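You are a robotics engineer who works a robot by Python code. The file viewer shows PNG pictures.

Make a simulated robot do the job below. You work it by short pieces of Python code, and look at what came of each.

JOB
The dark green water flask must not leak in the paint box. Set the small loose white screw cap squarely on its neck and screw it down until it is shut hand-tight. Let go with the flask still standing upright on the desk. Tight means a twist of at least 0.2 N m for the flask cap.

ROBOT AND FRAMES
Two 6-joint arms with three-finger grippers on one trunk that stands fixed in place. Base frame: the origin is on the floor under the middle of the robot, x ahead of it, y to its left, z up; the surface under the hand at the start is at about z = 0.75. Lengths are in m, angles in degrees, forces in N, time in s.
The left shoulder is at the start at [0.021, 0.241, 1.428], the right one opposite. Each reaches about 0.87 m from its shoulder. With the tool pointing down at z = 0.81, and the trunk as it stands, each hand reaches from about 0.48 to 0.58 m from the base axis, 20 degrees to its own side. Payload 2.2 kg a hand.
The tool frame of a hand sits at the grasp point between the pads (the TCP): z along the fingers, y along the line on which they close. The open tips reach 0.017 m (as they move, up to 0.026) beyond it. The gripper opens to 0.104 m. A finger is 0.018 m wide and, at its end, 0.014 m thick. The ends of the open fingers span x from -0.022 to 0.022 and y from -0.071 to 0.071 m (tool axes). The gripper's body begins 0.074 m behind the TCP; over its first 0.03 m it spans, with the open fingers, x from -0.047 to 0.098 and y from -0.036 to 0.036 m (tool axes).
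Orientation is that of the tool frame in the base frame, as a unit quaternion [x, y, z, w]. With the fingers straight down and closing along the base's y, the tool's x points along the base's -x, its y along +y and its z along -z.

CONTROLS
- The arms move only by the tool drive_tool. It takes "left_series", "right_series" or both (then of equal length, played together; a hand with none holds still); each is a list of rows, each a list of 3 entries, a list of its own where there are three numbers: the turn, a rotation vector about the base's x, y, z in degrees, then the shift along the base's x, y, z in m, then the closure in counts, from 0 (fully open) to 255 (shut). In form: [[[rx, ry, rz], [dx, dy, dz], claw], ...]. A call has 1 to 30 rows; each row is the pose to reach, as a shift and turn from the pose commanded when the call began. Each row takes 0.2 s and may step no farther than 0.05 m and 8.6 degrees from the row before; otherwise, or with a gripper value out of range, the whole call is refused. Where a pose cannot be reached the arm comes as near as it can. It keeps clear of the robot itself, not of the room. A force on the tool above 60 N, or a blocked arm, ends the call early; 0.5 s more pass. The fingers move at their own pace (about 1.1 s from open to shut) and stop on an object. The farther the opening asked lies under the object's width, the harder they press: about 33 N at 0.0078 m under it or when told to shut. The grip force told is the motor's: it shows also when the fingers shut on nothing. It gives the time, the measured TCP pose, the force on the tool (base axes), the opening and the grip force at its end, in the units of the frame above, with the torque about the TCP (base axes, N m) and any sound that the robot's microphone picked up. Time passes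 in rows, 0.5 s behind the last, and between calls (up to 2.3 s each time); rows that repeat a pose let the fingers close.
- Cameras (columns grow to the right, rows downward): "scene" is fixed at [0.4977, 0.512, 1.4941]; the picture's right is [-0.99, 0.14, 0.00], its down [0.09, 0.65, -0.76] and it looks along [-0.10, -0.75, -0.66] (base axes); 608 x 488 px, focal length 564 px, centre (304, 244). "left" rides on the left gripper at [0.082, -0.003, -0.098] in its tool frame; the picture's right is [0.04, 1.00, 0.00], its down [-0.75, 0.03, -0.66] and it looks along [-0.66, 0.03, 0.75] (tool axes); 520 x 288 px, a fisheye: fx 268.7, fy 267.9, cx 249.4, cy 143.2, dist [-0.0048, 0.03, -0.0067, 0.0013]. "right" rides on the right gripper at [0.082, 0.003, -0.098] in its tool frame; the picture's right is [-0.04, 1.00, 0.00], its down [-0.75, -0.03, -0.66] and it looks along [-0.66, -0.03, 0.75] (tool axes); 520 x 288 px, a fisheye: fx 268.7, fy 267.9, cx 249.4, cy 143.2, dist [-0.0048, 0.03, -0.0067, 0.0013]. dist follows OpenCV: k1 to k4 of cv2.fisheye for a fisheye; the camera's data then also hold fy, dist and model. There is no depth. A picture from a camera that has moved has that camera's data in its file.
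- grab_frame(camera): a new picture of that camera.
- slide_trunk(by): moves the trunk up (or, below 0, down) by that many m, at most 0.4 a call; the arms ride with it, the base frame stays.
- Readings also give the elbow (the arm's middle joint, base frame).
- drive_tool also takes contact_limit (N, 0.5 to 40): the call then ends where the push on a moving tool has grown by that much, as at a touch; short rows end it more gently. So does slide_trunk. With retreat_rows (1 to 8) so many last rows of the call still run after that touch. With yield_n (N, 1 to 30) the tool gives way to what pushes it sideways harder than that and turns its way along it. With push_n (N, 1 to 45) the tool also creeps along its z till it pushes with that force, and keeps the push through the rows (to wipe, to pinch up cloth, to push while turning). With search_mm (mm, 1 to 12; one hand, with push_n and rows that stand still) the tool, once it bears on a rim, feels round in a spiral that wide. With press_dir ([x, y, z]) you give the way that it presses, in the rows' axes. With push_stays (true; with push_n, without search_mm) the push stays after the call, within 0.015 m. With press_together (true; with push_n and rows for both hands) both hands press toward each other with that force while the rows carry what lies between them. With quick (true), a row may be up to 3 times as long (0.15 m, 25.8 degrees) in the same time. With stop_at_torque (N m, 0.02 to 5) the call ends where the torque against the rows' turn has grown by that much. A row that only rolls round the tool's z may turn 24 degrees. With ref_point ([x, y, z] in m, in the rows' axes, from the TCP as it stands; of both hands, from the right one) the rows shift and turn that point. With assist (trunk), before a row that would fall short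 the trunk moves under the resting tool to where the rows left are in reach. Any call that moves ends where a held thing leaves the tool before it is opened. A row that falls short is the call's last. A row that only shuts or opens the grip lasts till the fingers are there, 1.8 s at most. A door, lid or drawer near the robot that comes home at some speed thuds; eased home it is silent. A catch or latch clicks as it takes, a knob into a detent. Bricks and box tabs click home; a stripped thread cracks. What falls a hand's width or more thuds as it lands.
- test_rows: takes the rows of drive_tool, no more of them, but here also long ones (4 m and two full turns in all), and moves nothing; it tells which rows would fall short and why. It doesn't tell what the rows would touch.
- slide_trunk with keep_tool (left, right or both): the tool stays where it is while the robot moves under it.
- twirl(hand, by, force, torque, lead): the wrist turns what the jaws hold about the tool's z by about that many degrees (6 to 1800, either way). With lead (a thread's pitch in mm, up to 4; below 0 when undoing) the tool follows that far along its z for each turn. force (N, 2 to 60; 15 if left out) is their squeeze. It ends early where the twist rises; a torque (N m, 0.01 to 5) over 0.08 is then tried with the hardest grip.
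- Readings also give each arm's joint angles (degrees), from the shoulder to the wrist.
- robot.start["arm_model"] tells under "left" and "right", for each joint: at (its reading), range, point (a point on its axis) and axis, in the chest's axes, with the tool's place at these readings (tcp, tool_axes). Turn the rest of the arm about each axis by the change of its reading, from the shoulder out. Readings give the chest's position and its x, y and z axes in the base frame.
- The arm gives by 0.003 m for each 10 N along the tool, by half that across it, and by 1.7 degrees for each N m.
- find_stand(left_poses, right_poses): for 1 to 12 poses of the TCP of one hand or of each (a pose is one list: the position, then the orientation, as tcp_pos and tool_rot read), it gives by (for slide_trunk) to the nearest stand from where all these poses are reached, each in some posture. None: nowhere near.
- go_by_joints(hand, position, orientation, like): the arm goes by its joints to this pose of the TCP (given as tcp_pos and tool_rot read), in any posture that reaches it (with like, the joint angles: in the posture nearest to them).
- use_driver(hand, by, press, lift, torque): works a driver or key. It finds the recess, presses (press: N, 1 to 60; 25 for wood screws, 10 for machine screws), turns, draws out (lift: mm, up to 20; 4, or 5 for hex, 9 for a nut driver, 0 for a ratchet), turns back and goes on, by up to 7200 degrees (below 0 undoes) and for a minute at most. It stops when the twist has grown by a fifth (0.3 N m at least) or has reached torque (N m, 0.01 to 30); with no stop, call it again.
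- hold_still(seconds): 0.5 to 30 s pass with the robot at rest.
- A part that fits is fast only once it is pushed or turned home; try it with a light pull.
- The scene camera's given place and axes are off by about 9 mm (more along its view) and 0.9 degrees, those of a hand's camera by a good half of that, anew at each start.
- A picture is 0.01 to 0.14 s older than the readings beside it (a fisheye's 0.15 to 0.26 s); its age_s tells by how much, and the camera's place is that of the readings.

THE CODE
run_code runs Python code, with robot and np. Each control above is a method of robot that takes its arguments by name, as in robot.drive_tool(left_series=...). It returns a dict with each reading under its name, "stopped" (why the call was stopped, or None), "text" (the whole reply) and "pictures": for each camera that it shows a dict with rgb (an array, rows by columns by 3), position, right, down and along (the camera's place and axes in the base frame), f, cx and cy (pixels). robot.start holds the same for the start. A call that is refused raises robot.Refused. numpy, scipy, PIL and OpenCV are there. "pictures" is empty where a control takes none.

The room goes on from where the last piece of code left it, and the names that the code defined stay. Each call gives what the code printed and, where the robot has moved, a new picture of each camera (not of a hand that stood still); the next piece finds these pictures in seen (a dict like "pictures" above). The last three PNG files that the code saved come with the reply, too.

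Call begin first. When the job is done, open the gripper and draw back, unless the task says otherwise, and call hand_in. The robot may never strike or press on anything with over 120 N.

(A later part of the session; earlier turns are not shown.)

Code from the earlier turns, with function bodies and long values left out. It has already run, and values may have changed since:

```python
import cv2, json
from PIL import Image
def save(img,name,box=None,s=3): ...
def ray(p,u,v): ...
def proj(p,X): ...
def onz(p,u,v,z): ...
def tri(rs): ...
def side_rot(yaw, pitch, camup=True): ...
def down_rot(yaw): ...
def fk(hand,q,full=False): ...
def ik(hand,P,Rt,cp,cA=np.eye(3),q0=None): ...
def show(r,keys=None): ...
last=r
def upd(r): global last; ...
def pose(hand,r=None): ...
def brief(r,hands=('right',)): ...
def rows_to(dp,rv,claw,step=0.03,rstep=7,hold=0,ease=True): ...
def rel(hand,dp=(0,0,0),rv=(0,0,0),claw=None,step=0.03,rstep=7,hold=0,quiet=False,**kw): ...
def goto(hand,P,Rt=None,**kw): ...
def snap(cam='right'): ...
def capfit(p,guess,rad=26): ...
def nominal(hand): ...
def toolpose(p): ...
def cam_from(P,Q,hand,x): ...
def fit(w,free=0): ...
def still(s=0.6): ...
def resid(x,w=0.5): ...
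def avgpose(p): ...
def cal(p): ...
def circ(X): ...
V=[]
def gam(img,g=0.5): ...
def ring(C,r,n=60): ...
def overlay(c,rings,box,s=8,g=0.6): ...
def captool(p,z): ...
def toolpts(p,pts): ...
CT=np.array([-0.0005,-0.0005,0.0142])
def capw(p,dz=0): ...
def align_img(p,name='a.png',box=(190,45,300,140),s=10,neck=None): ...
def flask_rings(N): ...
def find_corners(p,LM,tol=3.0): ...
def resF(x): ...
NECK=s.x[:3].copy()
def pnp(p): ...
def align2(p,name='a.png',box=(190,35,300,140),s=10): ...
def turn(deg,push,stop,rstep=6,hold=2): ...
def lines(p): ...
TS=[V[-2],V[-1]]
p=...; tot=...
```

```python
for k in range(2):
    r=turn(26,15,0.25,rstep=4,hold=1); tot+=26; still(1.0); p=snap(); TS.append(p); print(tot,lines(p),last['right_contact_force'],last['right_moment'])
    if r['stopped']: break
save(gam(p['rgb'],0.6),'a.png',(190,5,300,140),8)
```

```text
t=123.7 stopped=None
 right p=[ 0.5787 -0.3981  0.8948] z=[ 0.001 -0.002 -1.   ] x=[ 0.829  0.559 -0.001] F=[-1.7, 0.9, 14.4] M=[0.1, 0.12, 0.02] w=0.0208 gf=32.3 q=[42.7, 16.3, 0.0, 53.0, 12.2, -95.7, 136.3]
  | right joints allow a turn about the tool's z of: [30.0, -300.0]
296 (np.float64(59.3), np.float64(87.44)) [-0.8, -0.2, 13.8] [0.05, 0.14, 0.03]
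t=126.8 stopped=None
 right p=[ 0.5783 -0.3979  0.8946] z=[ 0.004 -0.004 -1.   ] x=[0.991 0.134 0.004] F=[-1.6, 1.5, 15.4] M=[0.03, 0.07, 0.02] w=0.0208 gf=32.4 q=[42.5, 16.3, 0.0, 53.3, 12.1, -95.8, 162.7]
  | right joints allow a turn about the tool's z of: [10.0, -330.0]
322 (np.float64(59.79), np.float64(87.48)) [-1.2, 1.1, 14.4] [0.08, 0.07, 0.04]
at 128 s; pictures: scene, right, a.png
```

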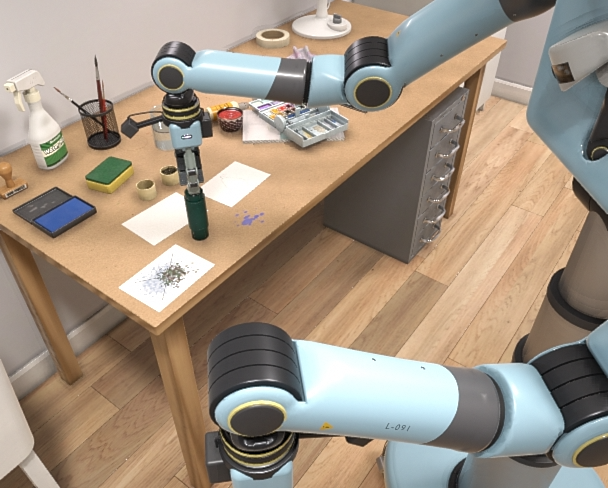

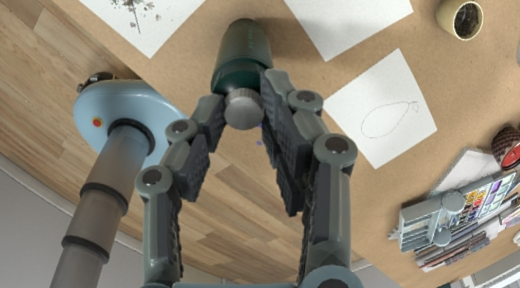

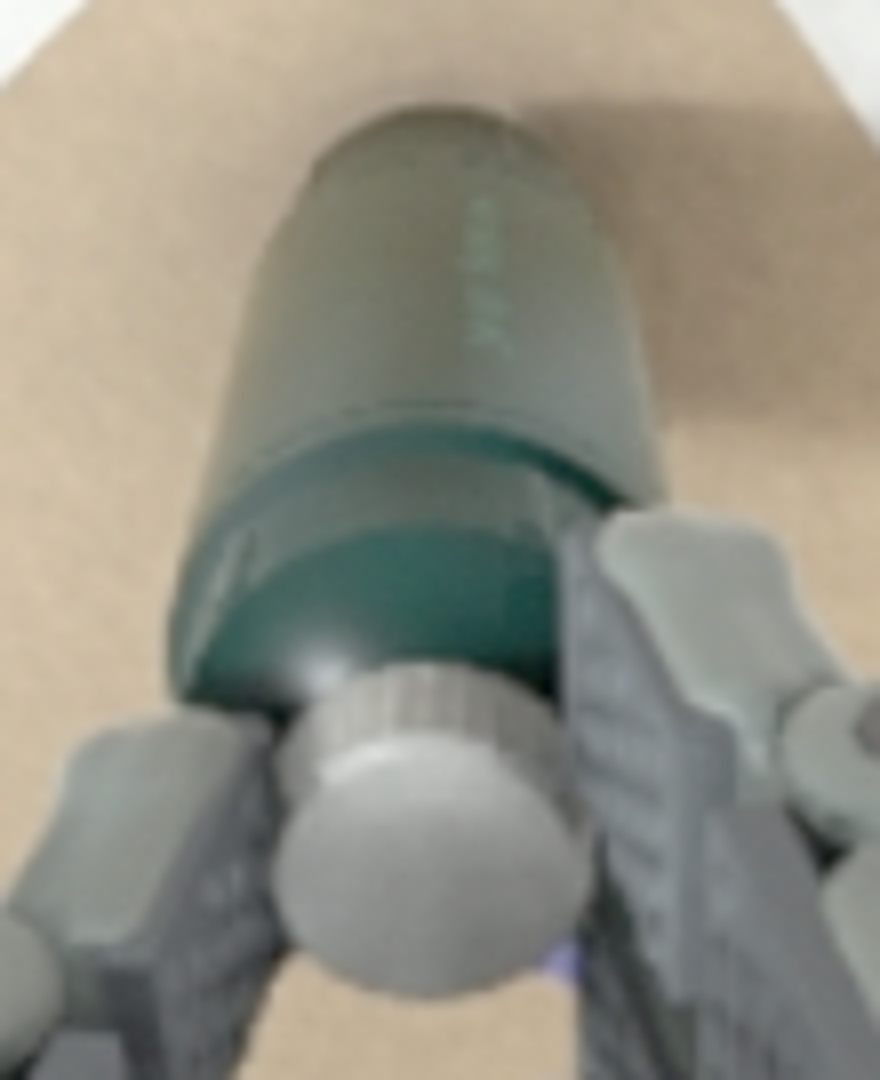

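```python
def enh(t,box=(212,10,278,70),s=6):
    a=t['rgb'][box[1]:box[3],box[0]:box[2]].astype(np.float32); a=cv2.resize(a,None,fx=s,fy=s,interpolation=cv2.INTER_CUBIC)
    d=a[:,:,1]-a[:,:,0]*0.7; d=d-cv2.GaussianBlur(d,(0,0),4*s/2)
    return np.clip(128+d*18,0,255).astype(np.uint8)
Image.fromarray(np.vstack([np.hstack([enh(t) for t in TS[-4:]]),np.hstack([enh(t) for t in TS[:4]])])).save('a.png')
rel('right',(0,0,0.0038),step=0.001,hold=2); still(1.0); brief(last); p=snap(); align2(p,'b.png')
```

```text
t=129.1 stopped=None
 right p=[ 0.5781 -0.3973  0.8949] z=[ 0.004 -0.004 -1.   ] x=[0.991 0.136 0.004] F=[-0.1, 1.0, 8.7] M=[0.08, 0.0, -0.05] w=0.0208 gf=32.2 q=[42.2, 16.4, 0.0, 53.9, 12.2, -96.0, 162.7]
  | right joints allow a turn about the tool's z of: [10.0, -330.0]
t=130.1 stopped=None
 right p=[ 0.5781 -0.3974  0.8949] z=[ 0.004 -0.004 -1.   ] x=[0.991 0.136 0.004] F=[-0.6, 1.5, 8.5] M=[0.09, 0.0, -0.04] w=0.0208 gf=32.4 q=[42.2, 16.4, 0.0, 53.8, 12.2, -96.0, 162.7]
pnp ['A', 'B', 'D', 'E', 'F', 'I'] d [ 0.2  0.3 -0.2] res [-0.5  0.1  0.1  0.   0.1 -0.2  0.3  0.  -0.3  0.1 -0.1 -0.2]
cap bottom minus neck (mm) [ 0.3  0.5 -7.4] tool z [ 0.0041 -0.0028 -1.    ]
at 130 s; pictures: scene, a.png, b.png
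```

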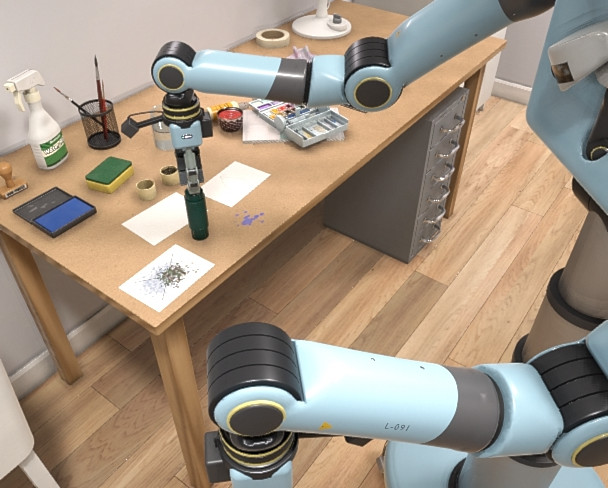

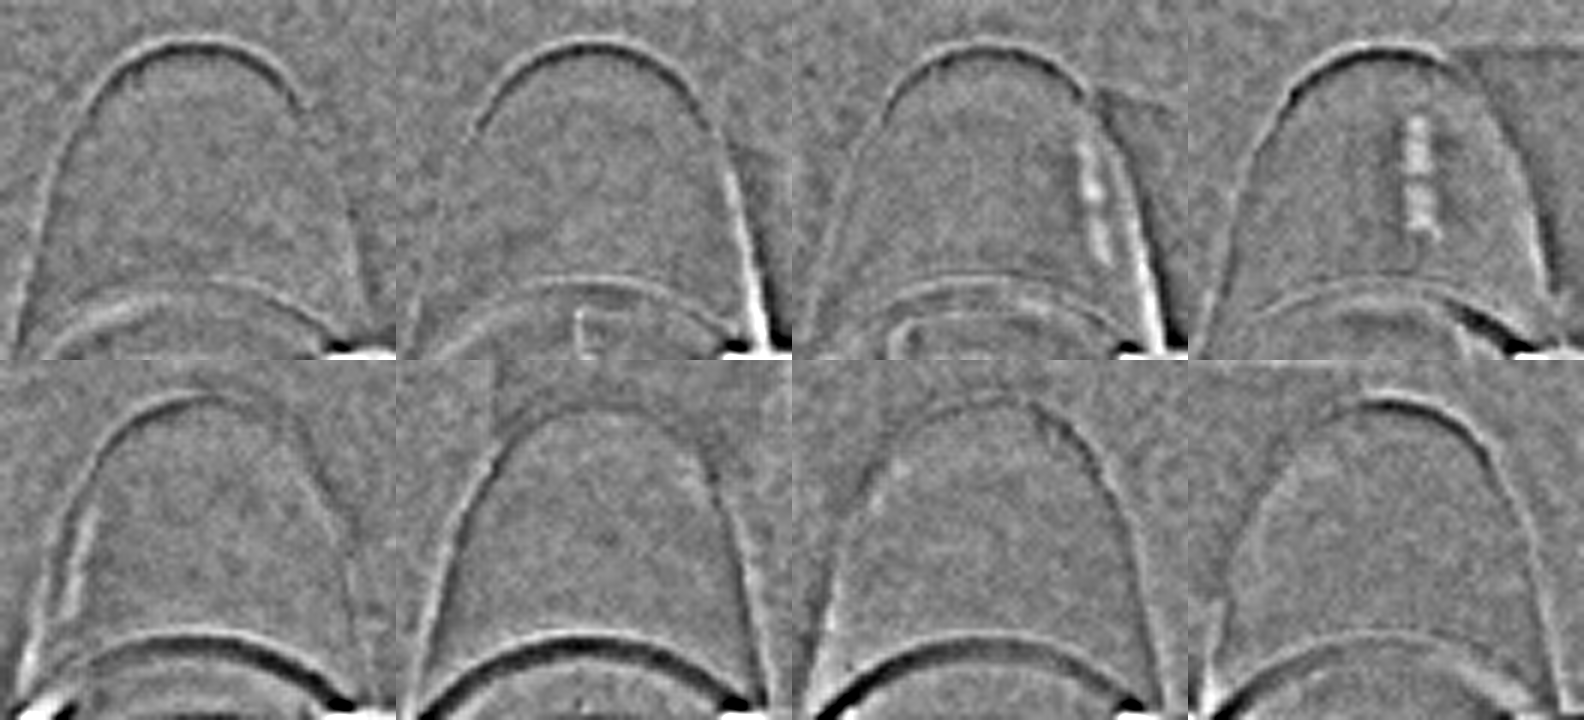

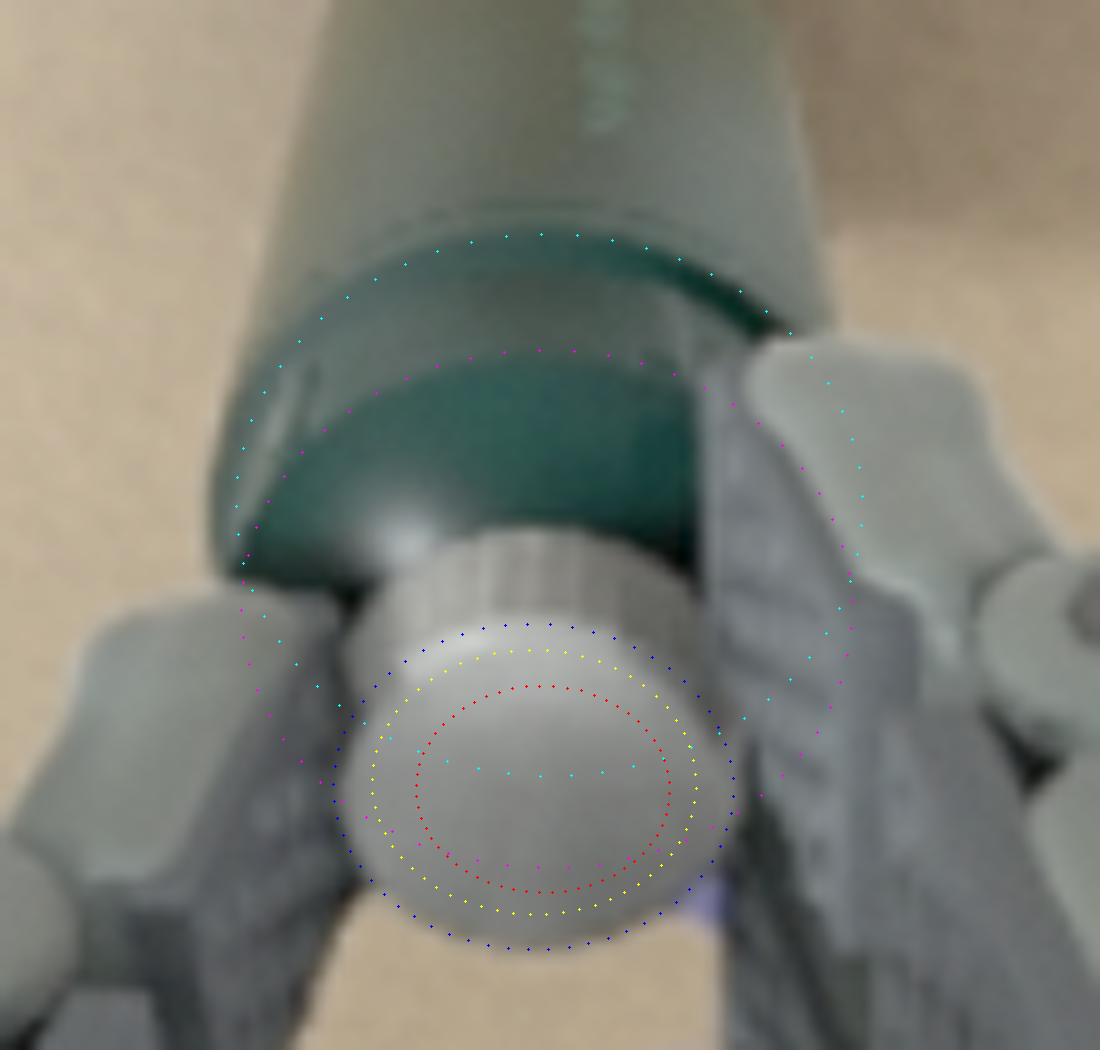

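```python
rel('right',(0,0,0.0025),step=0.001,hold=2); still(1.0); brief(last)
```

```text
t=131.2 stopped=None
 right p=[ 0.5789 -0.3973  0.8944] z=[ 0.    -0.002 -1.   ] x=[ 0.991  0.134 -0.   ] F=[0.3, 0.4, 3.1] M=[0.05, 0.02, 0.0] w=0.0208 gf=31.8 q=[42.5, 16.3, 0.0, 53.4, 12.1, -96.1, 162.6]
  | right joints allow a turn about the tool's z of: [10.0, -330.0]
t=132.2 stopped=None
 right p=[ 0.5789 -0.3972  0.8944] z=[ 0.    -0.002 -1.   ] x=[ 0.991  0.134 -0.   ] F=[0.1, 0.9, 2.9] M=[0.06, 0.05, -0.01] w=0.0208 gf=32.4 q=[42.5, 16.3, 0.0, 53.4, 12.1, -96.0, 162.6]
at 132 s; pictures: scene
```

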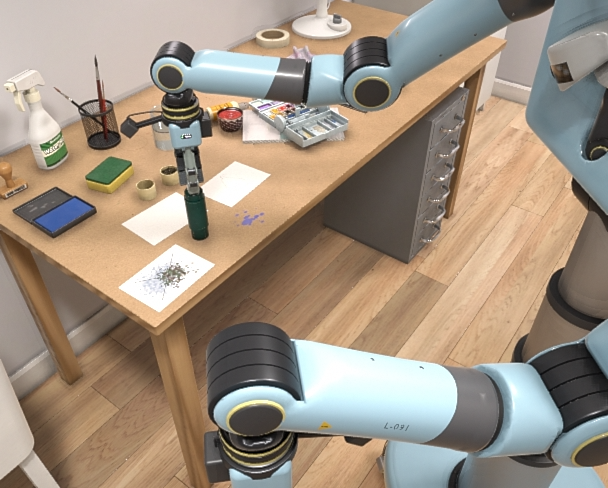

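```python
rel('right',(0,0,0.001),hold=2); still(1.0); brief(last)
for c_ in (210,200,192,184,170): rel('right',claw=c_,hold=1,quiet=True); print(c_,last['right_gripper_width'],last['right_gripper_force'],last['right_contact_force'],last['stopped'])
still(); brief(last); p=snap(); align2(p)
```

```text
t=132.9 stopped=None
 right p=[ 0.579  -0.3971  0.8944] z=[ 0.    -0.002 -1.   ] x=[ 0.991  0.134 -0.   ] F=[-0.3, 0.4, 1.7] M=[0.04, 0.0, 0.01] w=0.0208 gf=31.7 q=[42.5, 16.3, 0.0, 53.5, 12.0, -96.1, 162.6]
  | right joints allow a turn about the tool's z of: [10.0, -330.0]
t=133.9 stopped=None
 right p=[ 0.5792 -0.3971  0.8944] z=[ 0.    -0.004 -1.   ] x=[ 0.991  0.134 -0.   ] F=[-0.8, -0.1, 1.5] M=[0.07, 0.01, 0.0] w=0.0208 gf=32.8 q=[42.5, 16.3, 0.0, 53.4, 12.0, -96.1, 162.6]
210 0.0208 8.3 [-0.5, 0.2, 1.0] None
200 0.0225 0.7 [0.3, 0.1, 0.7] None
192 0.0252 0.1 [0.2, 1.3, 0.0] None
184 0.0292 0.1 [-0.1, 0.3, 0.1] None
170 0.0343 0.1 [0.0, -0.5, 0.2] None
t=138.4 stopped=None
 right p=[ 0.5797 -0.3981  0.8948] z=[-0.004 -0.    -1.   ] x=[ 0.991  0.134 -0.004] F=[0.5, 0.1, -0.1] M=[-0.01, 0.03, 0.03] w=0.0343 gf=0.0 q=[42.8, 16.3, 0.0, 52.9, 12.0, -96.0, 162.5]
pnp ['A', 'B', 'D', 'E', 'F', 'I'] d [-0.5  0.3 -0.5] res [-0.2  0.1 -0.1  0.   0.2 -0.1  0.  -0.  -0.2  0.1  0.  -0. ]
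cap bottom minus neck (mm) [ 1.3 -0.4 -7.6] tool z [-4.3e-03  1.0e-04 -1.0e+00]
at 138 s; pictures: scene, right, a.png
```

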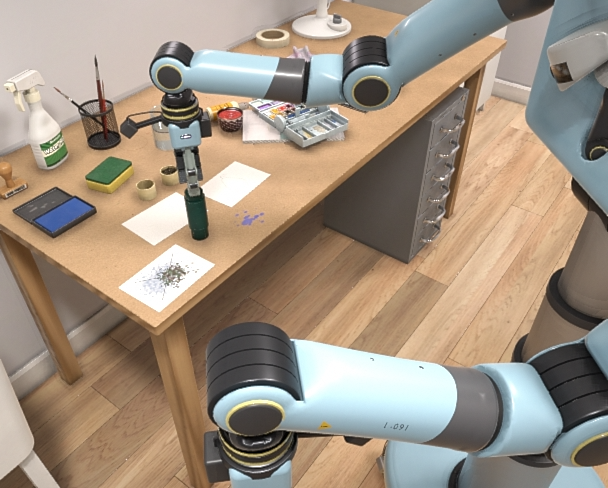

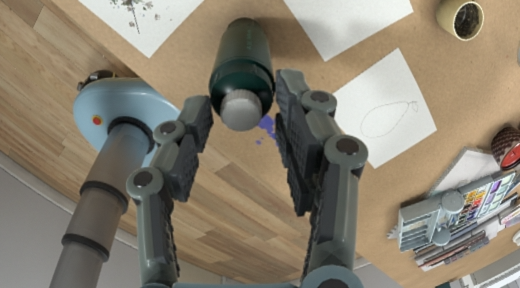

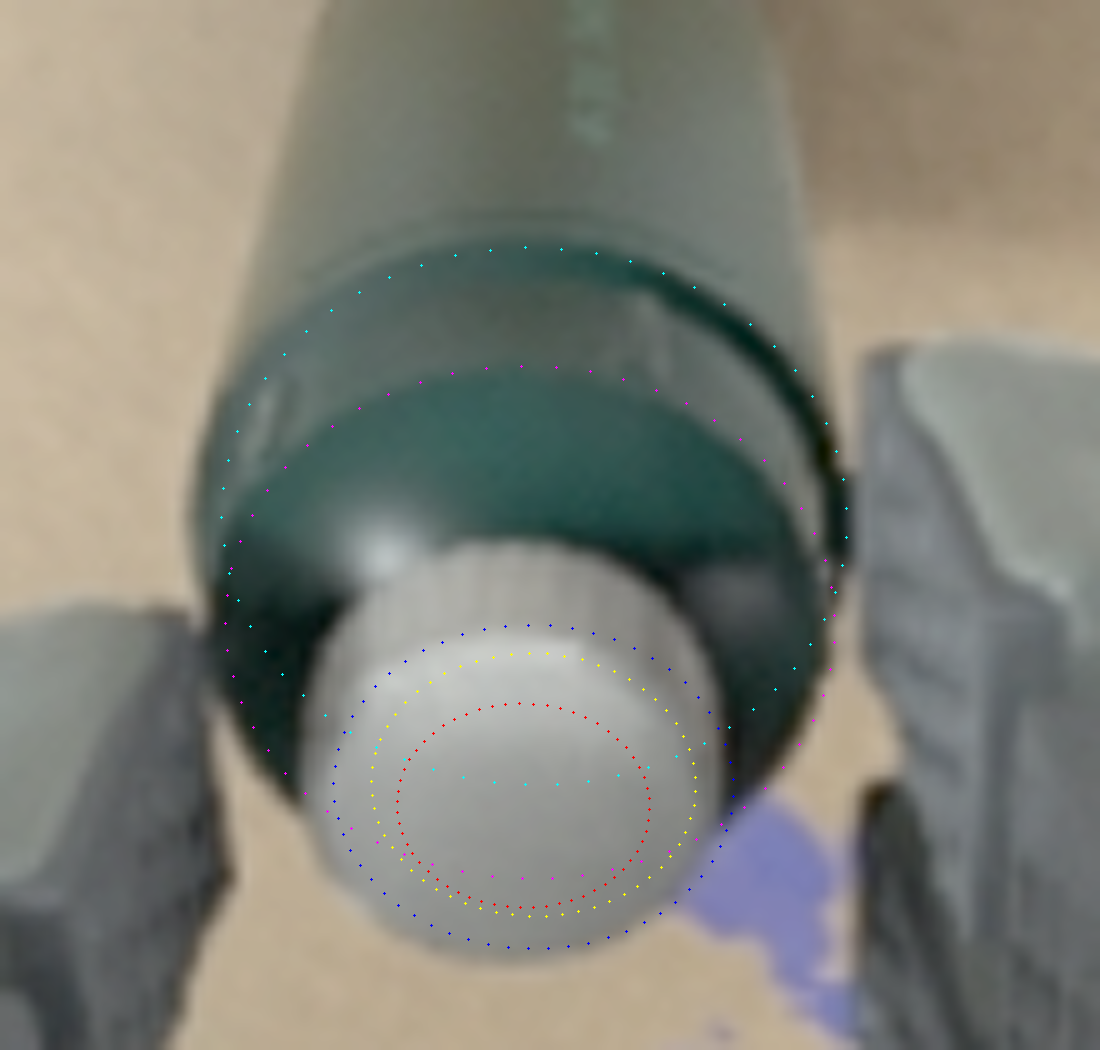

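```python
rel('right',(-0.0012,0.0003,0.015),step=0.005,claw=160,quiet=True)
r=upd(robot.drive_tool(right_series=rows_to((0,0,0),(0,0,325),160,rstep=15,hold=2))); brief(r); still(); p=snap()
def cap_on(p,z=None,name='a.png'):
    z=NECK[2]+0.0006 if z is None else z
    P,Q,c=pnp(p); top=np.array([NECK[0],NECK[1],z])
    Image.fromarray(overlay(c,flask_rings(NECK)[1:]+[(ring(top,.0102),(0,0,255)),(ring(top-[0,0,.0082],.0105),(255,0,0))],(190,30,300,140),9)).save(name)
    d=P+Q.apply(CT)-top; print('grip point minus cap top (mm)',(d*1000).round(1),'tool z',Q.as_matrix()[:,2].round(4)); return d
d=cap_on(p)
```

```text
t=144.4 stopped=None
 right p=[ 0.5765 -0.398   0.9097] z=[-0.005 -0.005 -1.   ] x=[ 0.89  -0.457 -0.002] F=[0.0, -0.1, 0.5] M=[-0.01, -0.01, 0.0] w=0.0382 gf=0.2 q=[42.4, 16.6, 0.0, 56.3, 12.1, -99.0, -162.2]
  | right joints allow a turn about the tool's z of: [330.0, -10.0]
pnp ['A', 'B', 'C', 'E', 'I', 'J'] d [-0.5 -0.1  0.1] res [-0.4 -0.   0.1  0.1 -0.1  0.2  0.2 -0.2  0.1 -0.1 -0.2  0.1]
grip point minus cap top (mm) [-0.9 -0.6 14.7] tool z [-0.0041 -0.0046 -1.    ]
at 145 s; pictures: scene, right, a.png
```

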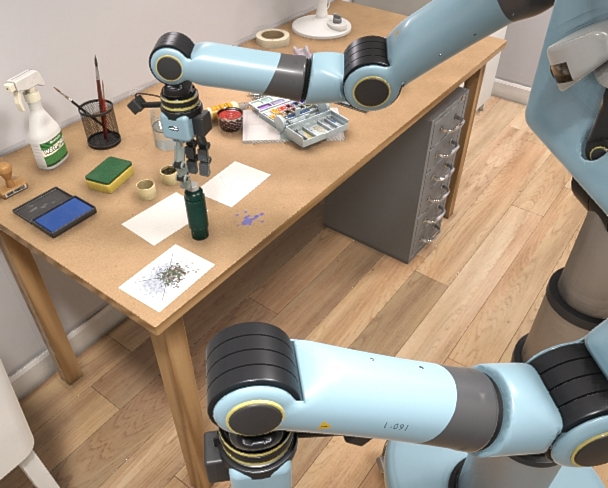

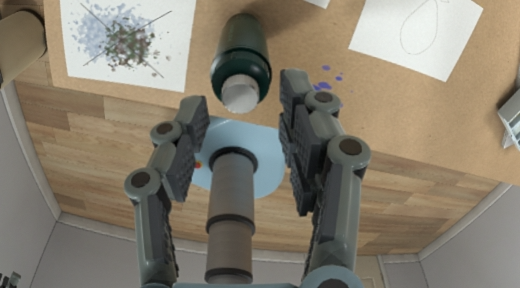

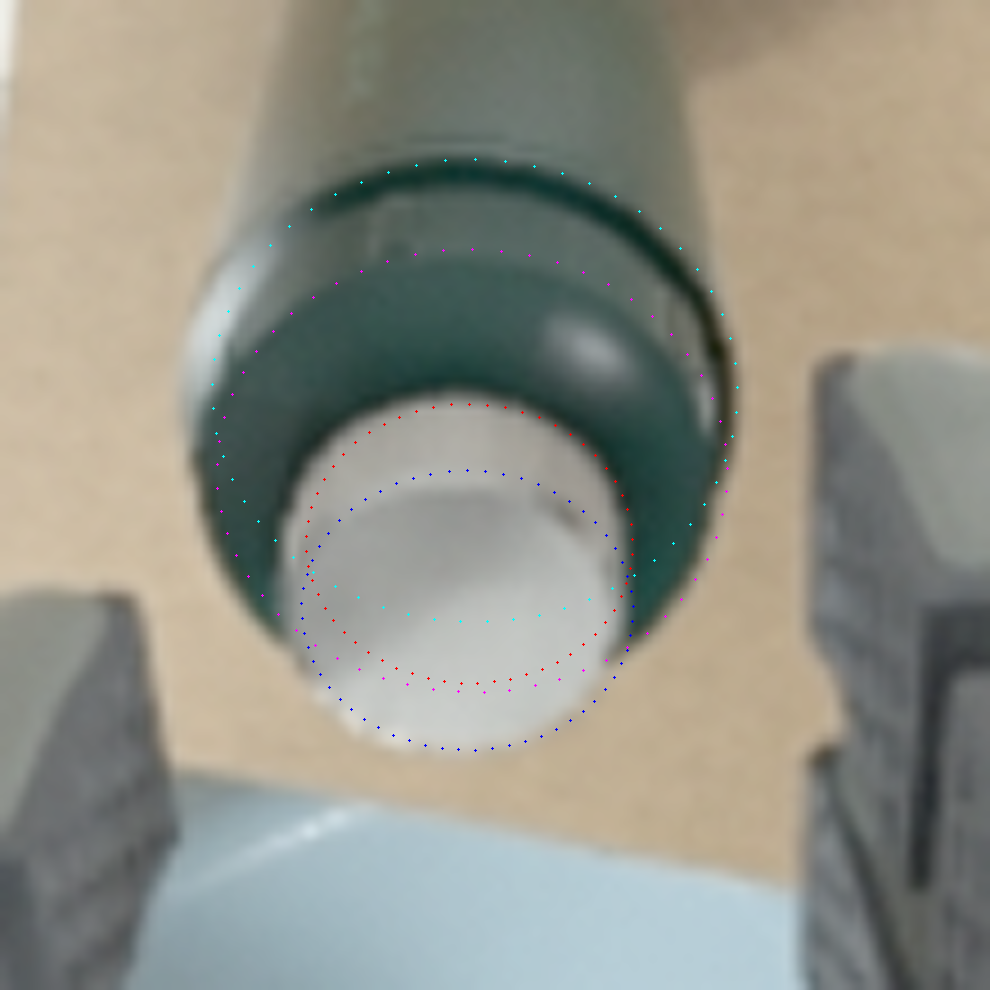

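```python
rel('right',(0.0012,0.0012,-0.0145),(0.2,-0.15,0),step=0.003,hold=2); still(); p=snap(); d=cap_on(p)
```

```text
t=146.6 stopped=None
 right p=[ 0.5786 -0.3964  0.8929] z=[ 0.003  0.003 -1.   ] x=[ 0.889 -0.459  0.001] F=[0.2, 0.0, -0.5] M=[0.0, 0.02, 0.0] w=0.0382 gf=0.1 q=[42.3, 16.3, 0.0, 53.8, 12.4, -96.1, -162.3]
  | right joints allow a turn about the tool's z of: [330.0, -10.0]
pnp ['A', 'B', 'C', 'E', 'J'] d [-0.3 -0.4  0.5] res [-0.4  0.   0.1  0.1 -0.   0.1  0.4 -0.2 -0.1  0.1]
grip point minus cap top (mm) [ 0.9  1.1 -0.3] tool z [ 0.0036  0.0038 -1.    ]
at 147 s; pictures: scene, right, a.png
```

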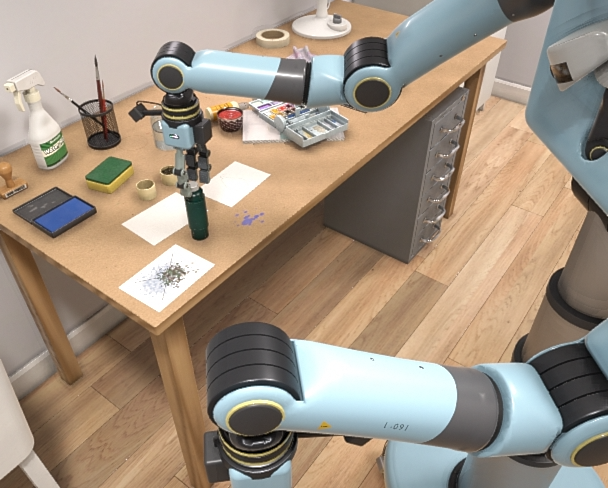

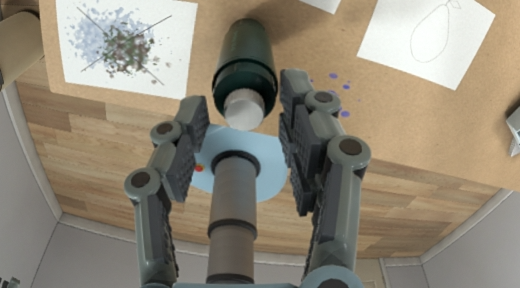

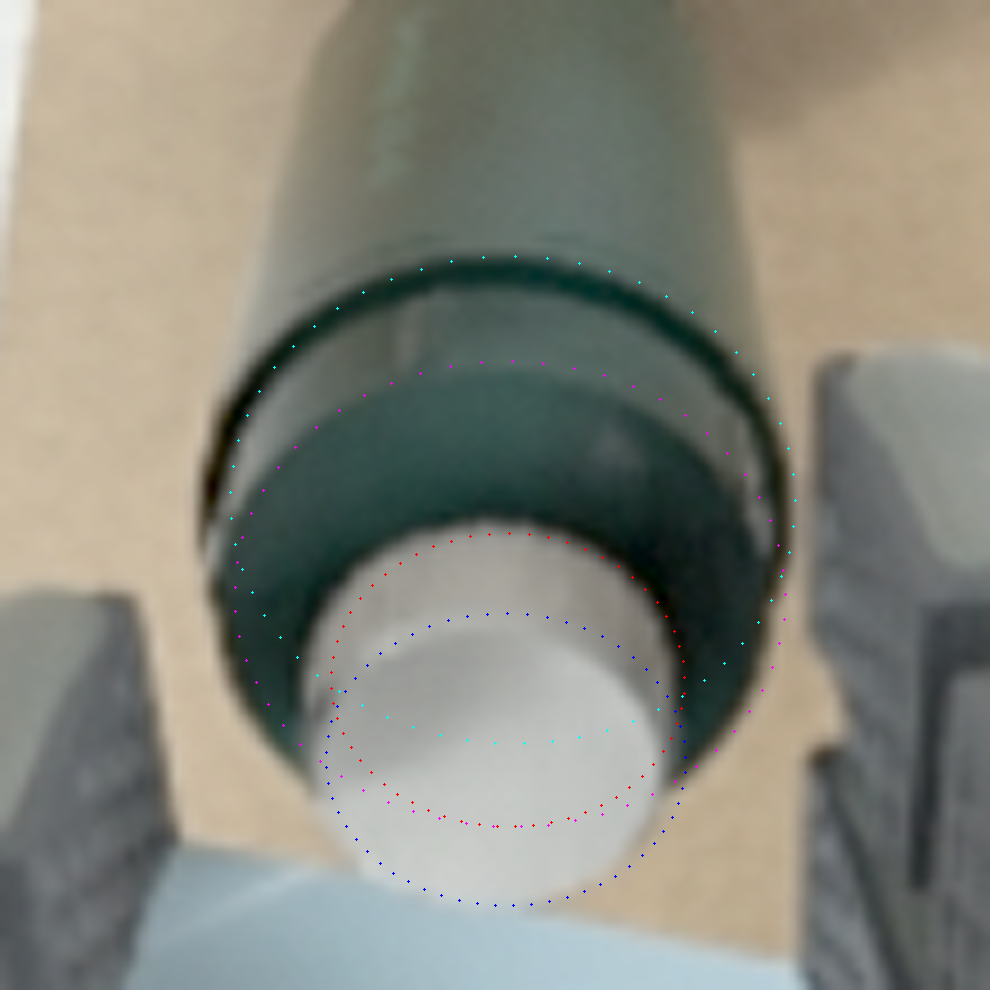

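```python
for c_ in (180,194,203,215,245): rel('right',claw=c_,hold=1,quiet=True); print(c_,last['right_gripper_width'],last['right_gripper_force'],last['right_contact_force'],last['stopped'])
still(); p=snap(); T2=[p]; print(lines(p))
for k in range(3):
    r=turn(15,15,0.25,rstep=3,hold=1); tot+=15; still(1.0); p=snap(); T2.append(p); print(tot,lines(p),last['right_contact_force'],last['right_moment'])
    if r['stopped']: break
Image.fromarray(np.hstack([enh(t) for t in T2])).save('a.png')
```

```text
180 0.0303 0.1 [0.5, 0.0, -0.1] None
194 0.0244 0.4 [0.0, -0.5, -0.4] None
203 0.0215 0.0 [0.1, -0.5, -0.5] None
215 0.0207 15.5 [-0.1, -0.8, 2.0] None
245 0.0207 31.9 [0.4, -1.3, 1.1] None
(np.float64(60.13), np.float64(88.28))
t=153.1 stopped=None
 right p=[ 0.5791 -0.3972  0.8951] z=[ 0.003 -0.003 -1.   ] x=[ 0.742 -0.67   0.004] F=[-0.3, -0.6, 16.6] M=[0.04, 0.11, 0.03] w=0.0207 gf=32.0 q=[42.9, 16.1, 0.0, 52.7, 11.9, -95.6, -147.6]
  | right joints allow a turn about the tool's z of: [320.0, -20.0]
337 (np.float64(60.31), np.float64(88.28)) [-1.6, -0.8, 16.7] [-0.01, 0.08, 0.0]
t=155.8 stopped=None
 right p=[ 0.5792 -0.3972  0.8949] z=[ 0.004 -0.002 -1.   ] x=[ 0.539 -0.842  0.004] F=[-1.5, -1.6, 15.6] M=[0.01, 0.07, 0.06] w=0.0207 gf=31.9 q=[42.9, 16.1, 0.0, 52.6, 11.9, -95.5, -132.5]
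  | right joints allow a turn about the tool's z of: [300.0, -40.0]
352 (np.float64(60.42), np.float64(88.24)) [-1.4, -0.5, 16.5] [0.02, 0.08, -0.02]
t=158.3 stopped=None
 right p=[ 0.5791 -0.3964  0.8949] z=[ 0.008 -0.003 -1.   ] x=[ 0.309 -0.951  0.005] F=[0.1, 0.1, 15.0] M=[0.05, 0.05, 0.07] w=0.0207 gf=31.7 q=[42.5, 16.1, 0.0, 53.4, 12.0, -95.5, -117.5]
  | right joints allow a turn about the tool's z of: [290.0, -50.0]
367 (np.float64(60.43), np.float64(88.26)) [-0.2, 0.0, 16.6] [-0.03, 0.03, 0.09]
at 159 s; pictures: scene, right, a.png
```

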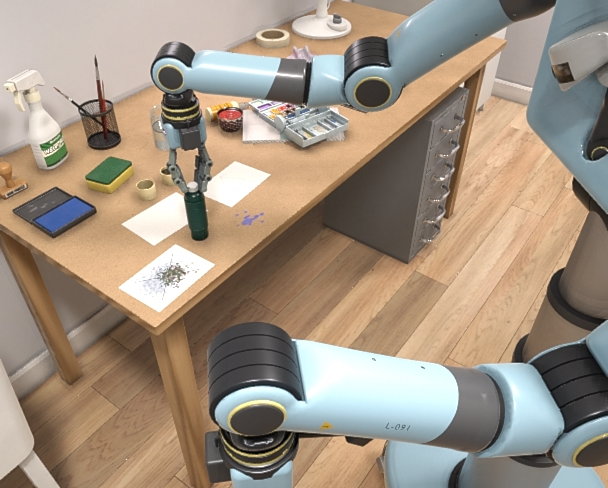

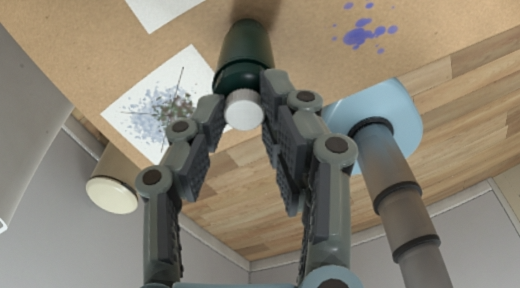

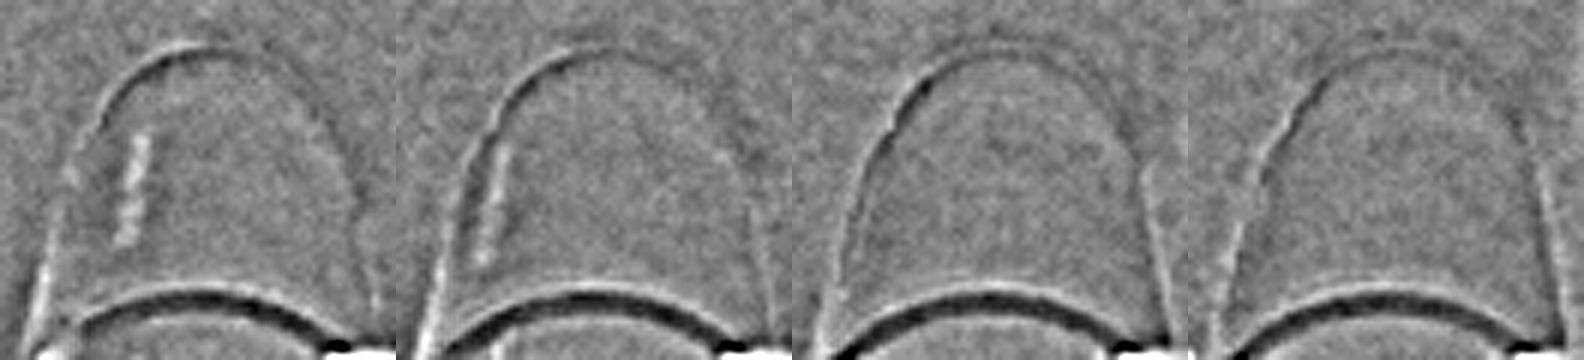

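```python
def meas(n=6,hands=('right',)):
    rs=[still(0.5) for _ in range(n)]
    out={}
    for h in hands:
        F=np.mean([r[h+'_contact_force'] for r in rs],0); M=np.array([r[h+'_moment'] for r in rs])
        print(' ',h,'F',F.round(2),'M',M.mean(0).round(3),'Mz',M[:,2]); out[h]=(F,M.mean(0))
    return out
meas()
for k in range(3):
    r=turn(8,15,0.25,rstep=2,hold=1); tot+=8; meas(4); p=snap(); T2.append(p); print(tot,lines(p))
    if r['stopped'] or last['right_moment'][2]>0.3: break
Image.fromarray(np.hstack([enh(t) for t in T2[-4:]])).save('a.png')
```

```text
right F [ 0.07  0.07 15.65] M [0.018 0.037 0.023] Mz [0.01 0.05 0.02 0.01 0.04 0.01]
t=163.7 stopped=None
 right p=[ 0.5788 -0.3968  0.8949] z=[ 0.01  -0.001 -1.   ] x=[ 0.17  -0.985  0.002] F=[0.4, 0.1, 14.7] M=[-0.01, 0.06, 0.11] w=0.0207 gf=31.8 q=[42.3, 16.2, 0.0, 53.7, 12.1, -95.5, -109.4]
  | right joints allow a turn about the tool's z of: [280.0, -60.0]
  right F [-0.6  -0.35 16.  ] M [-0.005  0.08   0.06 ] Mz [0.09 0.06 0.03 0.06]
375 (np.float64(60.41), np.float64(88.26))
t=167.1 stopped=None
 right p=[ 0.5794 -0.3966  0.8949] z=[ 0.006 -0.003 -1.   ] x=[ 0.031 -1.     0.003] F=[-0.6, -1.2, 17.2] M=[0.02, 0.08, 0.1] w=0.0207 gf=31.9 q=[42.7, 16.1, 0.0, 52.9, 11.9, -95.6, -101.5]
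  | right joints allow a turn about the tool's z of: [270.0, -70.0]
  right F [-0.02  0.05 13.95] M [ 0.035 -0.002  0.055] Mz [0.07 0.1  0.03 0.02]
383 (np.float64(60.4), np.float64(88.25))
t=170.3 stopped=None
 right p=[ 0.5788 -0.3965  0.8949] z=[ 0.011 -0.003 -1.   ] x=[-0.105 -0.995  0.002] F=[0.6, 0.4, 14.8] M=[0.01, 0.03, 0.08] w=0.0207 gf=31.8 q=[42.2, 16.2, 0.0, 53.8, 12.1, -95.7, -93.5]
  | right joints allow a turn about the tool's z of: [260.0, -70.0]
  right F [-0.02 -0.55 14.05] M [0.025 0.005 0.05 ] Mz [0.07 0.06 0.04 0.03]
391 (np.float64(60.37), np.float64(88.26))
at 172 s; pictures: scene, right, a.png
```

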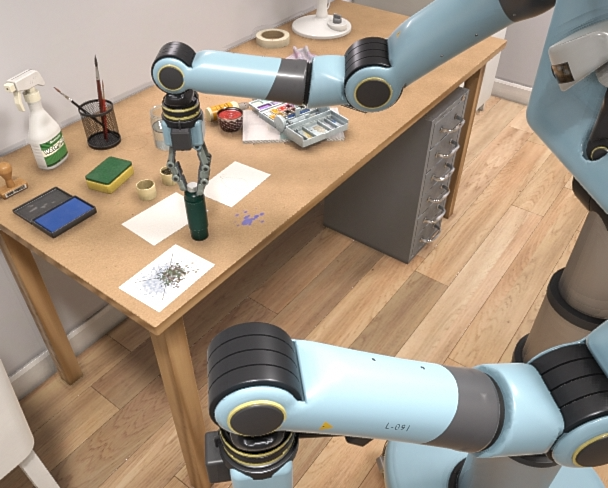

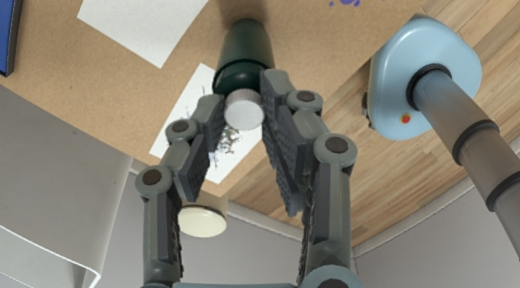

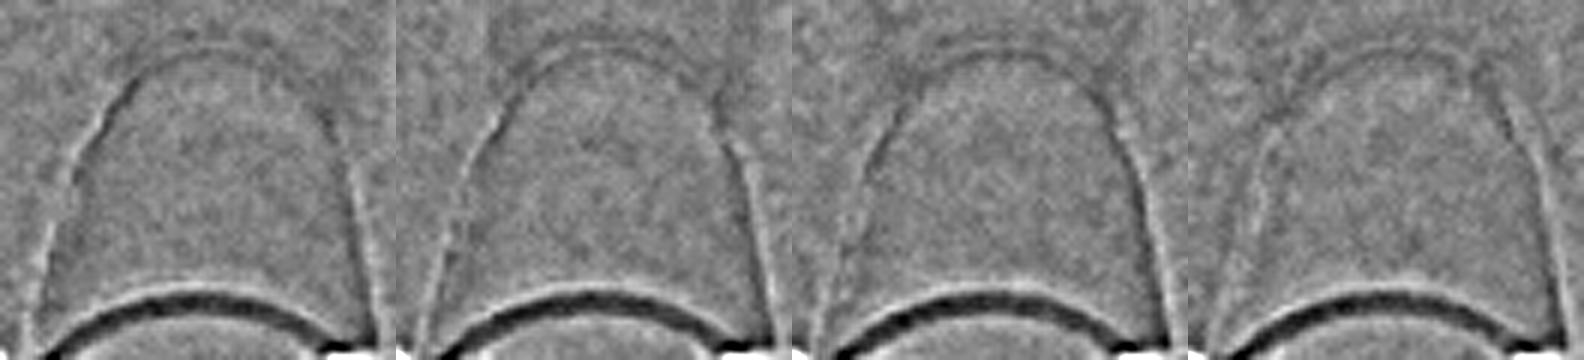

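```python
cp=np.array(last['chest position']); cA=np.array(last['chest axes']).T; print(cp,last['chest axes'])
print(fk('right',last['right_joint angles'])[0]@cA.T+cp,last['right_tcp_pos'])
for P in [(0.5,-0.08),(0.5,-0.12),(0.54,-0.10),(0.53,-0.14),(0.52,-0.17)]:
    print(P,'R',ik('right',[*P,0.92],down_rot(84),cp,cA,q0=last['right_joint angles']))
    for yaw,pitch in [(-55,0),(-65,0),(-65,10),(-75,10)]:
        a=side_rot(yaw,pitch); back=np.array([*P,0.842])-0.09*a.as_matrix()[:,2]
        print('    L',yaw,pitch,ik('left',[*P,0.842],a,cp,cA,q0=[30,-15,0,60,80,-50,80]),ik('left',back,a,cp,cA,q0=[30,-15,0,60,80,-50,80]))
```

```text
[2.9000e-03 4.0000e-04 1.3289e+00] [[0.9999, 0.0, -0.0145], [0.0, 1.0, -0.0006], [0.0145, 0.0006, 0.9999]]
[ 0.57842408 -0.39631406  0.89493208] [0.5788, -0.3965, 0.8949]
(0.5, -0.08) R (array([  27.4,  -22.4,    0. ,   81.2,  -21. , -108.4,  -80.5]), 0.0)
    L -55 0 (array([ 11.5, -15.2,   0. ,  51.6,  97.6, -50.3,  54.8]), 0.0) (array([ -0.5,  -8.8,   0. ,  69. ,  97.1, -54.9,  62.6]), 0.0)
    L -65 0 (array([ 18. , -12.6,   0. ,  43.5,  94.8, -59.4,  56.7]), 0.0) (array([  7.5,  -5.2,   0. ,  60.4,  95.9, -64.5,  64.6]), 0.0)
    L -65 10 (array([ 13.7, -14.1,   0. ,  56.9,  76.3, -55.6,  73.5]), 0.0) (array([  3.9,  -6.5,   0. ,  74.9,  78.2, -62. ,  81.7]), 0.0)
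    L -75 10 (array([ 21. , -11.9,   0. ,  47.2,  77. , -64.4,  70.5]), 0.0) (array([ 12.7,  -3.8,   0. ,  64.2,  80. , -71.5,  78.6]), 0.0)
(0.5, -0.12) R (array([  26.9,  -17.3,    0. ,   84.3,  -16.6, -110.6,  -82.2]), 0.0)
    L -55 0 (array([ 13.8, -18.7,   0. ,  46. ,  98.6, -48. ,  49.8]), 0.0) (array([  0.2, -13.2,   0. ,  66.6,  94.3, -53.2,  60.4]), 0.0)
    L -65 0 (array([ 20.8, -16. ,   0. ,  37.2,  95.5, -56.6,  52.2]), 0.0) (array([  8.2,  -9.4,   0. ,  58.5,  93. , -62.4,  63. ]), 0.0)
    L -65 10 (array([ 15.5, -17.9,   0. ,  52.3,  75.1, -52.4,  70.8]), 0.0) (array([  4.3, -11.4,   0. ,  73.2,  74.1, -60.3,  80.7]), 0.0)
    L -75 10 (array([ 23.3, -15.4,   0. ,  41.9,  76.1, -60.9,  68. ]), 0.0) (array([ 13.2,  -8.3,   0. ,  62.7,  76.3, -69.4,  78. ]), 0.0)
(0.54, -0.1) R (array([  34.5,  -17.3,    0. ,   71.5,  -14.9, -106. ,  -78.4]), 0.0)
    L -55 0 (array([ 23.2, -15.6,   0. ,  33.7, 105.5, -49.3,  45.6]), 0.0) (array([  7.2, -10.2,   0. ,  59.4,  97.9, -53.4,  60. ]), 0.0)
    L -65 0 (array([ 37. , -13.1,   0. ,  10.5, 107. , -59.3,  39.7]), 0.0104) (array([ 16.2,  -6.7,   0. ,  48.3,  97. , -63.3,  60.6]), 0.0)
    L -65 10 (array([ 24.4, -14.6,   0. ,  40.6,  81.6, -52.2,  66.8]), 0.0) (array([ 11.5,  -8.2,   0. ,  65.1,  78.1, -60.1,  79.5]), 0.0)
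    L -75 10 (array([ 37.1, -12.4,   0. ,  19.4,  85.7, -60.4,  57.5]), 0.0) (array([ 21.4,  -5.5,   0. ,  51.5,  80.3, -69.4,  74.7]), 0.0)
(0.53, -0.14) R (array([  31.9,  -13.2,    0. ,   77.3,  -11.8, -108.7,  -81. ]), 0.0)
    L -55 0 (array([ 24.9, -19. ,   0. ,  28.3, 108.2, -47.3,  39.5]), 0.0) (array([  6.4, -14.5,   0. ,  58.6,  95.5, -51.5,  57.7]), 0.0)
    L -65 0 (array([ 36.3, -16.7,   0. ,  10.5, 107. , -55.1,  37.8]), 0.0293) (array([ 15.1, -10.8,   0. ,  48.6,  94.4, -60.8,  59.4]), 0.0)
    L -65 10 (array([ 24.8, -18.3,   0. ,  37.7,  81. , -48.9,  64.2]), 0.0) (array([ 10.3, -12.8,   0. ,  65.2,  74.1, -58.1,  78.8]), 0.0)
    L -75 10 (array([ 40.8, -15.8,   0. ,  10.5,  88.8, -56.4,  51.5]), 0.0037) (array([ 20. ,  -9.7,   0. ,  52.6,  76.8, -67. ,  74.9]), 0.0)
(0.52, -0.17) R (array([  29.9,   -9.7,    0. ,   81.6,   -9. , -110.7,  -82.5]), 0.0)
    L -55 0 (array([ 27. , -21.5,   0. ,  22.4, 112.1, -46.2,  33.2]), 0.0) (array([  5.6, -17.7,   0. ,  57.8,  94.1, -50.1,  55.5]), 0.0)
    L -65 0 (array([ 35.6, -19.5,   0. ,  10.5, 107.2, -52. ,  36.1]), 0.0448) (array([ 14.1, -13.8,   0. ,  48.6,  92.5, -59. ,  58.2]), 0.0)
    L -65 10 (array([ 25.1, -21. ,   0. ,  35.3,  81.2, -46.3,  61.7]), 0.0) (array([  9.1, -16.3,   0. ,  65.2,  71.3, -56.6,  77.9]), 0.0)
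    L -75 10 (array([ 40.1, -18.6,   0. ,  10.5,  88.4, -53.2,  50.8]), 0.0142) (array([ 18.7, -12.9,   0. ,  53.4,  74.1, -65.2,  74.9]), 0.0)
at 172 s; pictures: none, as the robot has not moved
```

```python
rel('right',(0,0,0.0065),step=0.001,hold=2); meas(2)
rel('right',(0,0,0.006),step=0.001,hold=2); meas(6); p=snap(); print(lines(p)); 
s1=snap('scene'); save(s1['rgb'],'a.png',(160,150,240,255),9)
```

```text
t=174.2 stopped=None
 right p=[ 0.5781 -0.3964  0.8939] z=[ 0.01  -0.002 -1.   ] x=[-0.11  -0.994  0.001] F=[0.8, 0.5, 5.1] M=[0.06, -0.05, 0.0] w=0.0207 gf=31.6 q=[42.1, 16.2, 0.0, 54.1, 12.3, -95.9, -93.3]
  | right joints allow a turn about the tool's z of: [260.0, -70.0]
  right F [1.   0.35 5.  ] M [ 0.02 -0.03 -0.01] Mz [-0.03  0.01]
t=177.5 stopped=None
 right p=[ 0.578  -0.3955  0.899 ] z=[ 0.004  0.001 -1.   ] x=[-0.107 -0.994 -0.002] F=[0.0, 0.2, -0.4] M=[0.01, 0.04, 0.02] w=0.0207 gf=31.6 q=[41.9, 16.4, 0.0, 55.4, 12.4, -97.1, -93.1]
  | right joints allow a turn about the tool's z of: [260.0, -80.0]
  right F [ 0.1  -0.02 -0.75] M [ 0.     0.002 -0.018] Mz [-0.01 -0.04  0.   -0.03 -0.02 -0.01]
(np.float64(60.35), np.float64(88.28))
at 181 s; pictures: scene, right, a.png
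```

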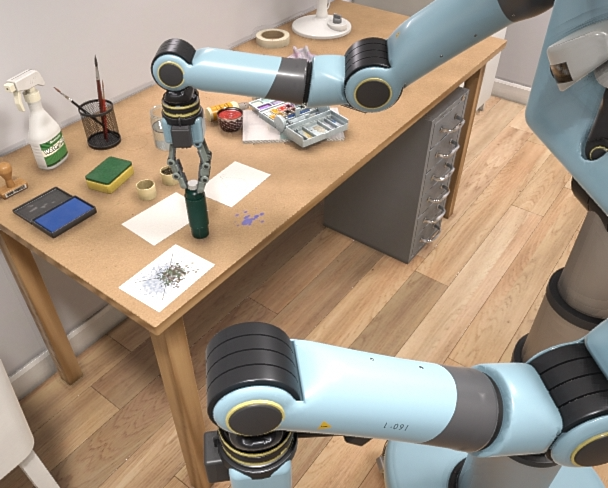

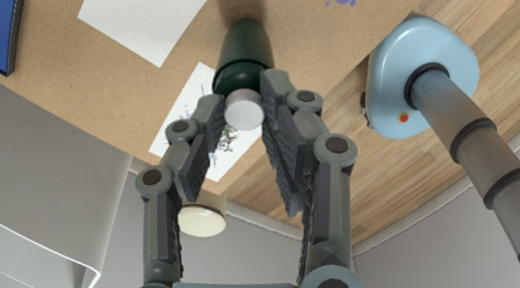

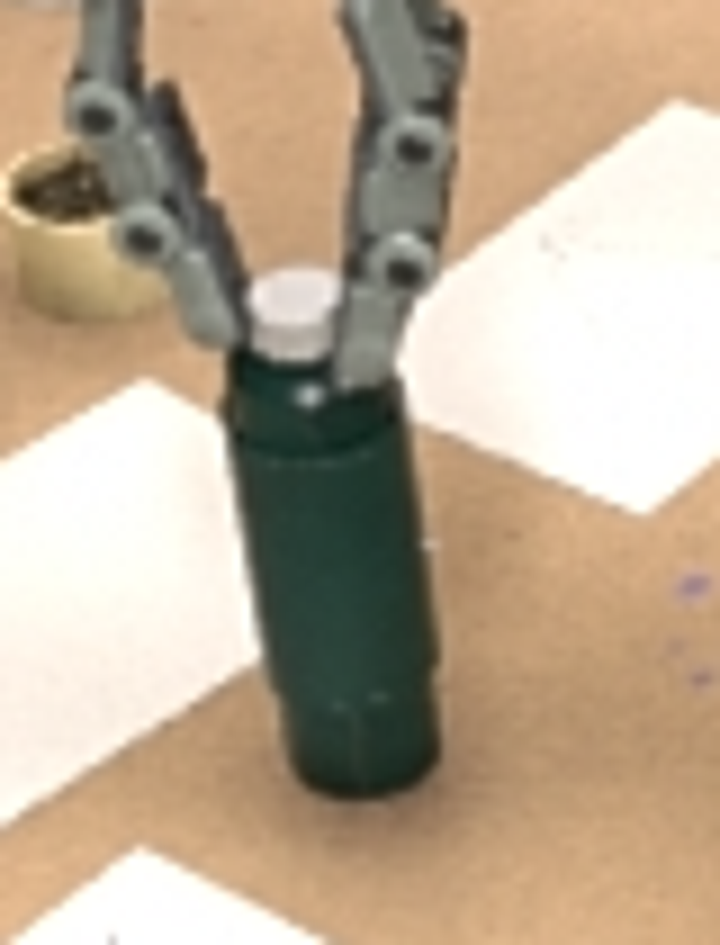

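```python
HOME=np.array([0.5786,-0.3968,0.8945])
MP=np.array([0.50,-0.11]); LR=side_rot(-60,10); LZ=LR.as_matrix()[:,2]
LG=np.array([*MP,0.842]); LPRE=LG-0.10*LZ
q1,e=ik('left',LPRE,LR,cp,cA,q0=[4,-9,0,73,76,-58,80]); print(LPRE,q1,e,ik('left',LG,LR,cp,cA,q0=q1))
q0=np.array(last['left_joint angles'])
for t in np.linspace(0,1,8):
    P,A=fk('left',q0+(q1-q0)*t); print((cA@P+cp).round(3),(cA@A)[:,2].round(2))
r=upd(robot.go_by_joints(hand='left',position=list(map(float,LPRE)),orientation=list(map(float,LR.as_quat())),like=list(map(float,q1)))); brief(r,('left','right'))
```

```text
[ 0.45075961 -0.02471315  0.85936482] [ -0.8 -11.4   0.   79.4  74.2 -56.7  82.1] 0.0 (array([ 11.9, -18.4,   0. ,  57.2,  75.1, -48.7,  71.9]), 0.0)
[0.499 0.241 0.922] [-0. -0. -1.]
[0.496 0.187 0.888] [ 0.04 -0.2  -0.98]
[0.488 0.132 0.865] [ 0.08 -0.41 -0.91]
[0.478 0.08  0.854] [ 0.12 -0.6  -0.79]
[0.468 0.037 0.851] [ 0.18 -0.75 -0.64]
[0.46  0.003 0.855] [ 0.26 -0.84 -0.47]
[ 0.454 -0.017  0.859] [ 0.37 -0.88 -0.31]
[ 0.451 -0.025  0.86 ] [ 0.49 -0.85 -0.17]
Traceback (most recent call last):
  File "code45", line 9, in <module>
    r=upd(robot.go_by_joints(hand='left',position=list(map(float,LPRE)),orientation=list(map(float,LR.as_quat())),like=list(map(float,q1)))); brief(r,('left','right'))
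          ~~~~~~~~~~~~~~~~~~^^^^^^^^^^^^^^^^^^^^^^^^^^^^^^^^^^^^^^^^^^^^^^^^^^^^^^^^^^^^^^^^^^^^^^^^^^^^^^^^^^^^^^^^^^^^^^^^^^^^^^^^^^^^^^^
Refused: it found no way there; nothing moved
at 181 s; pictures: scene
```

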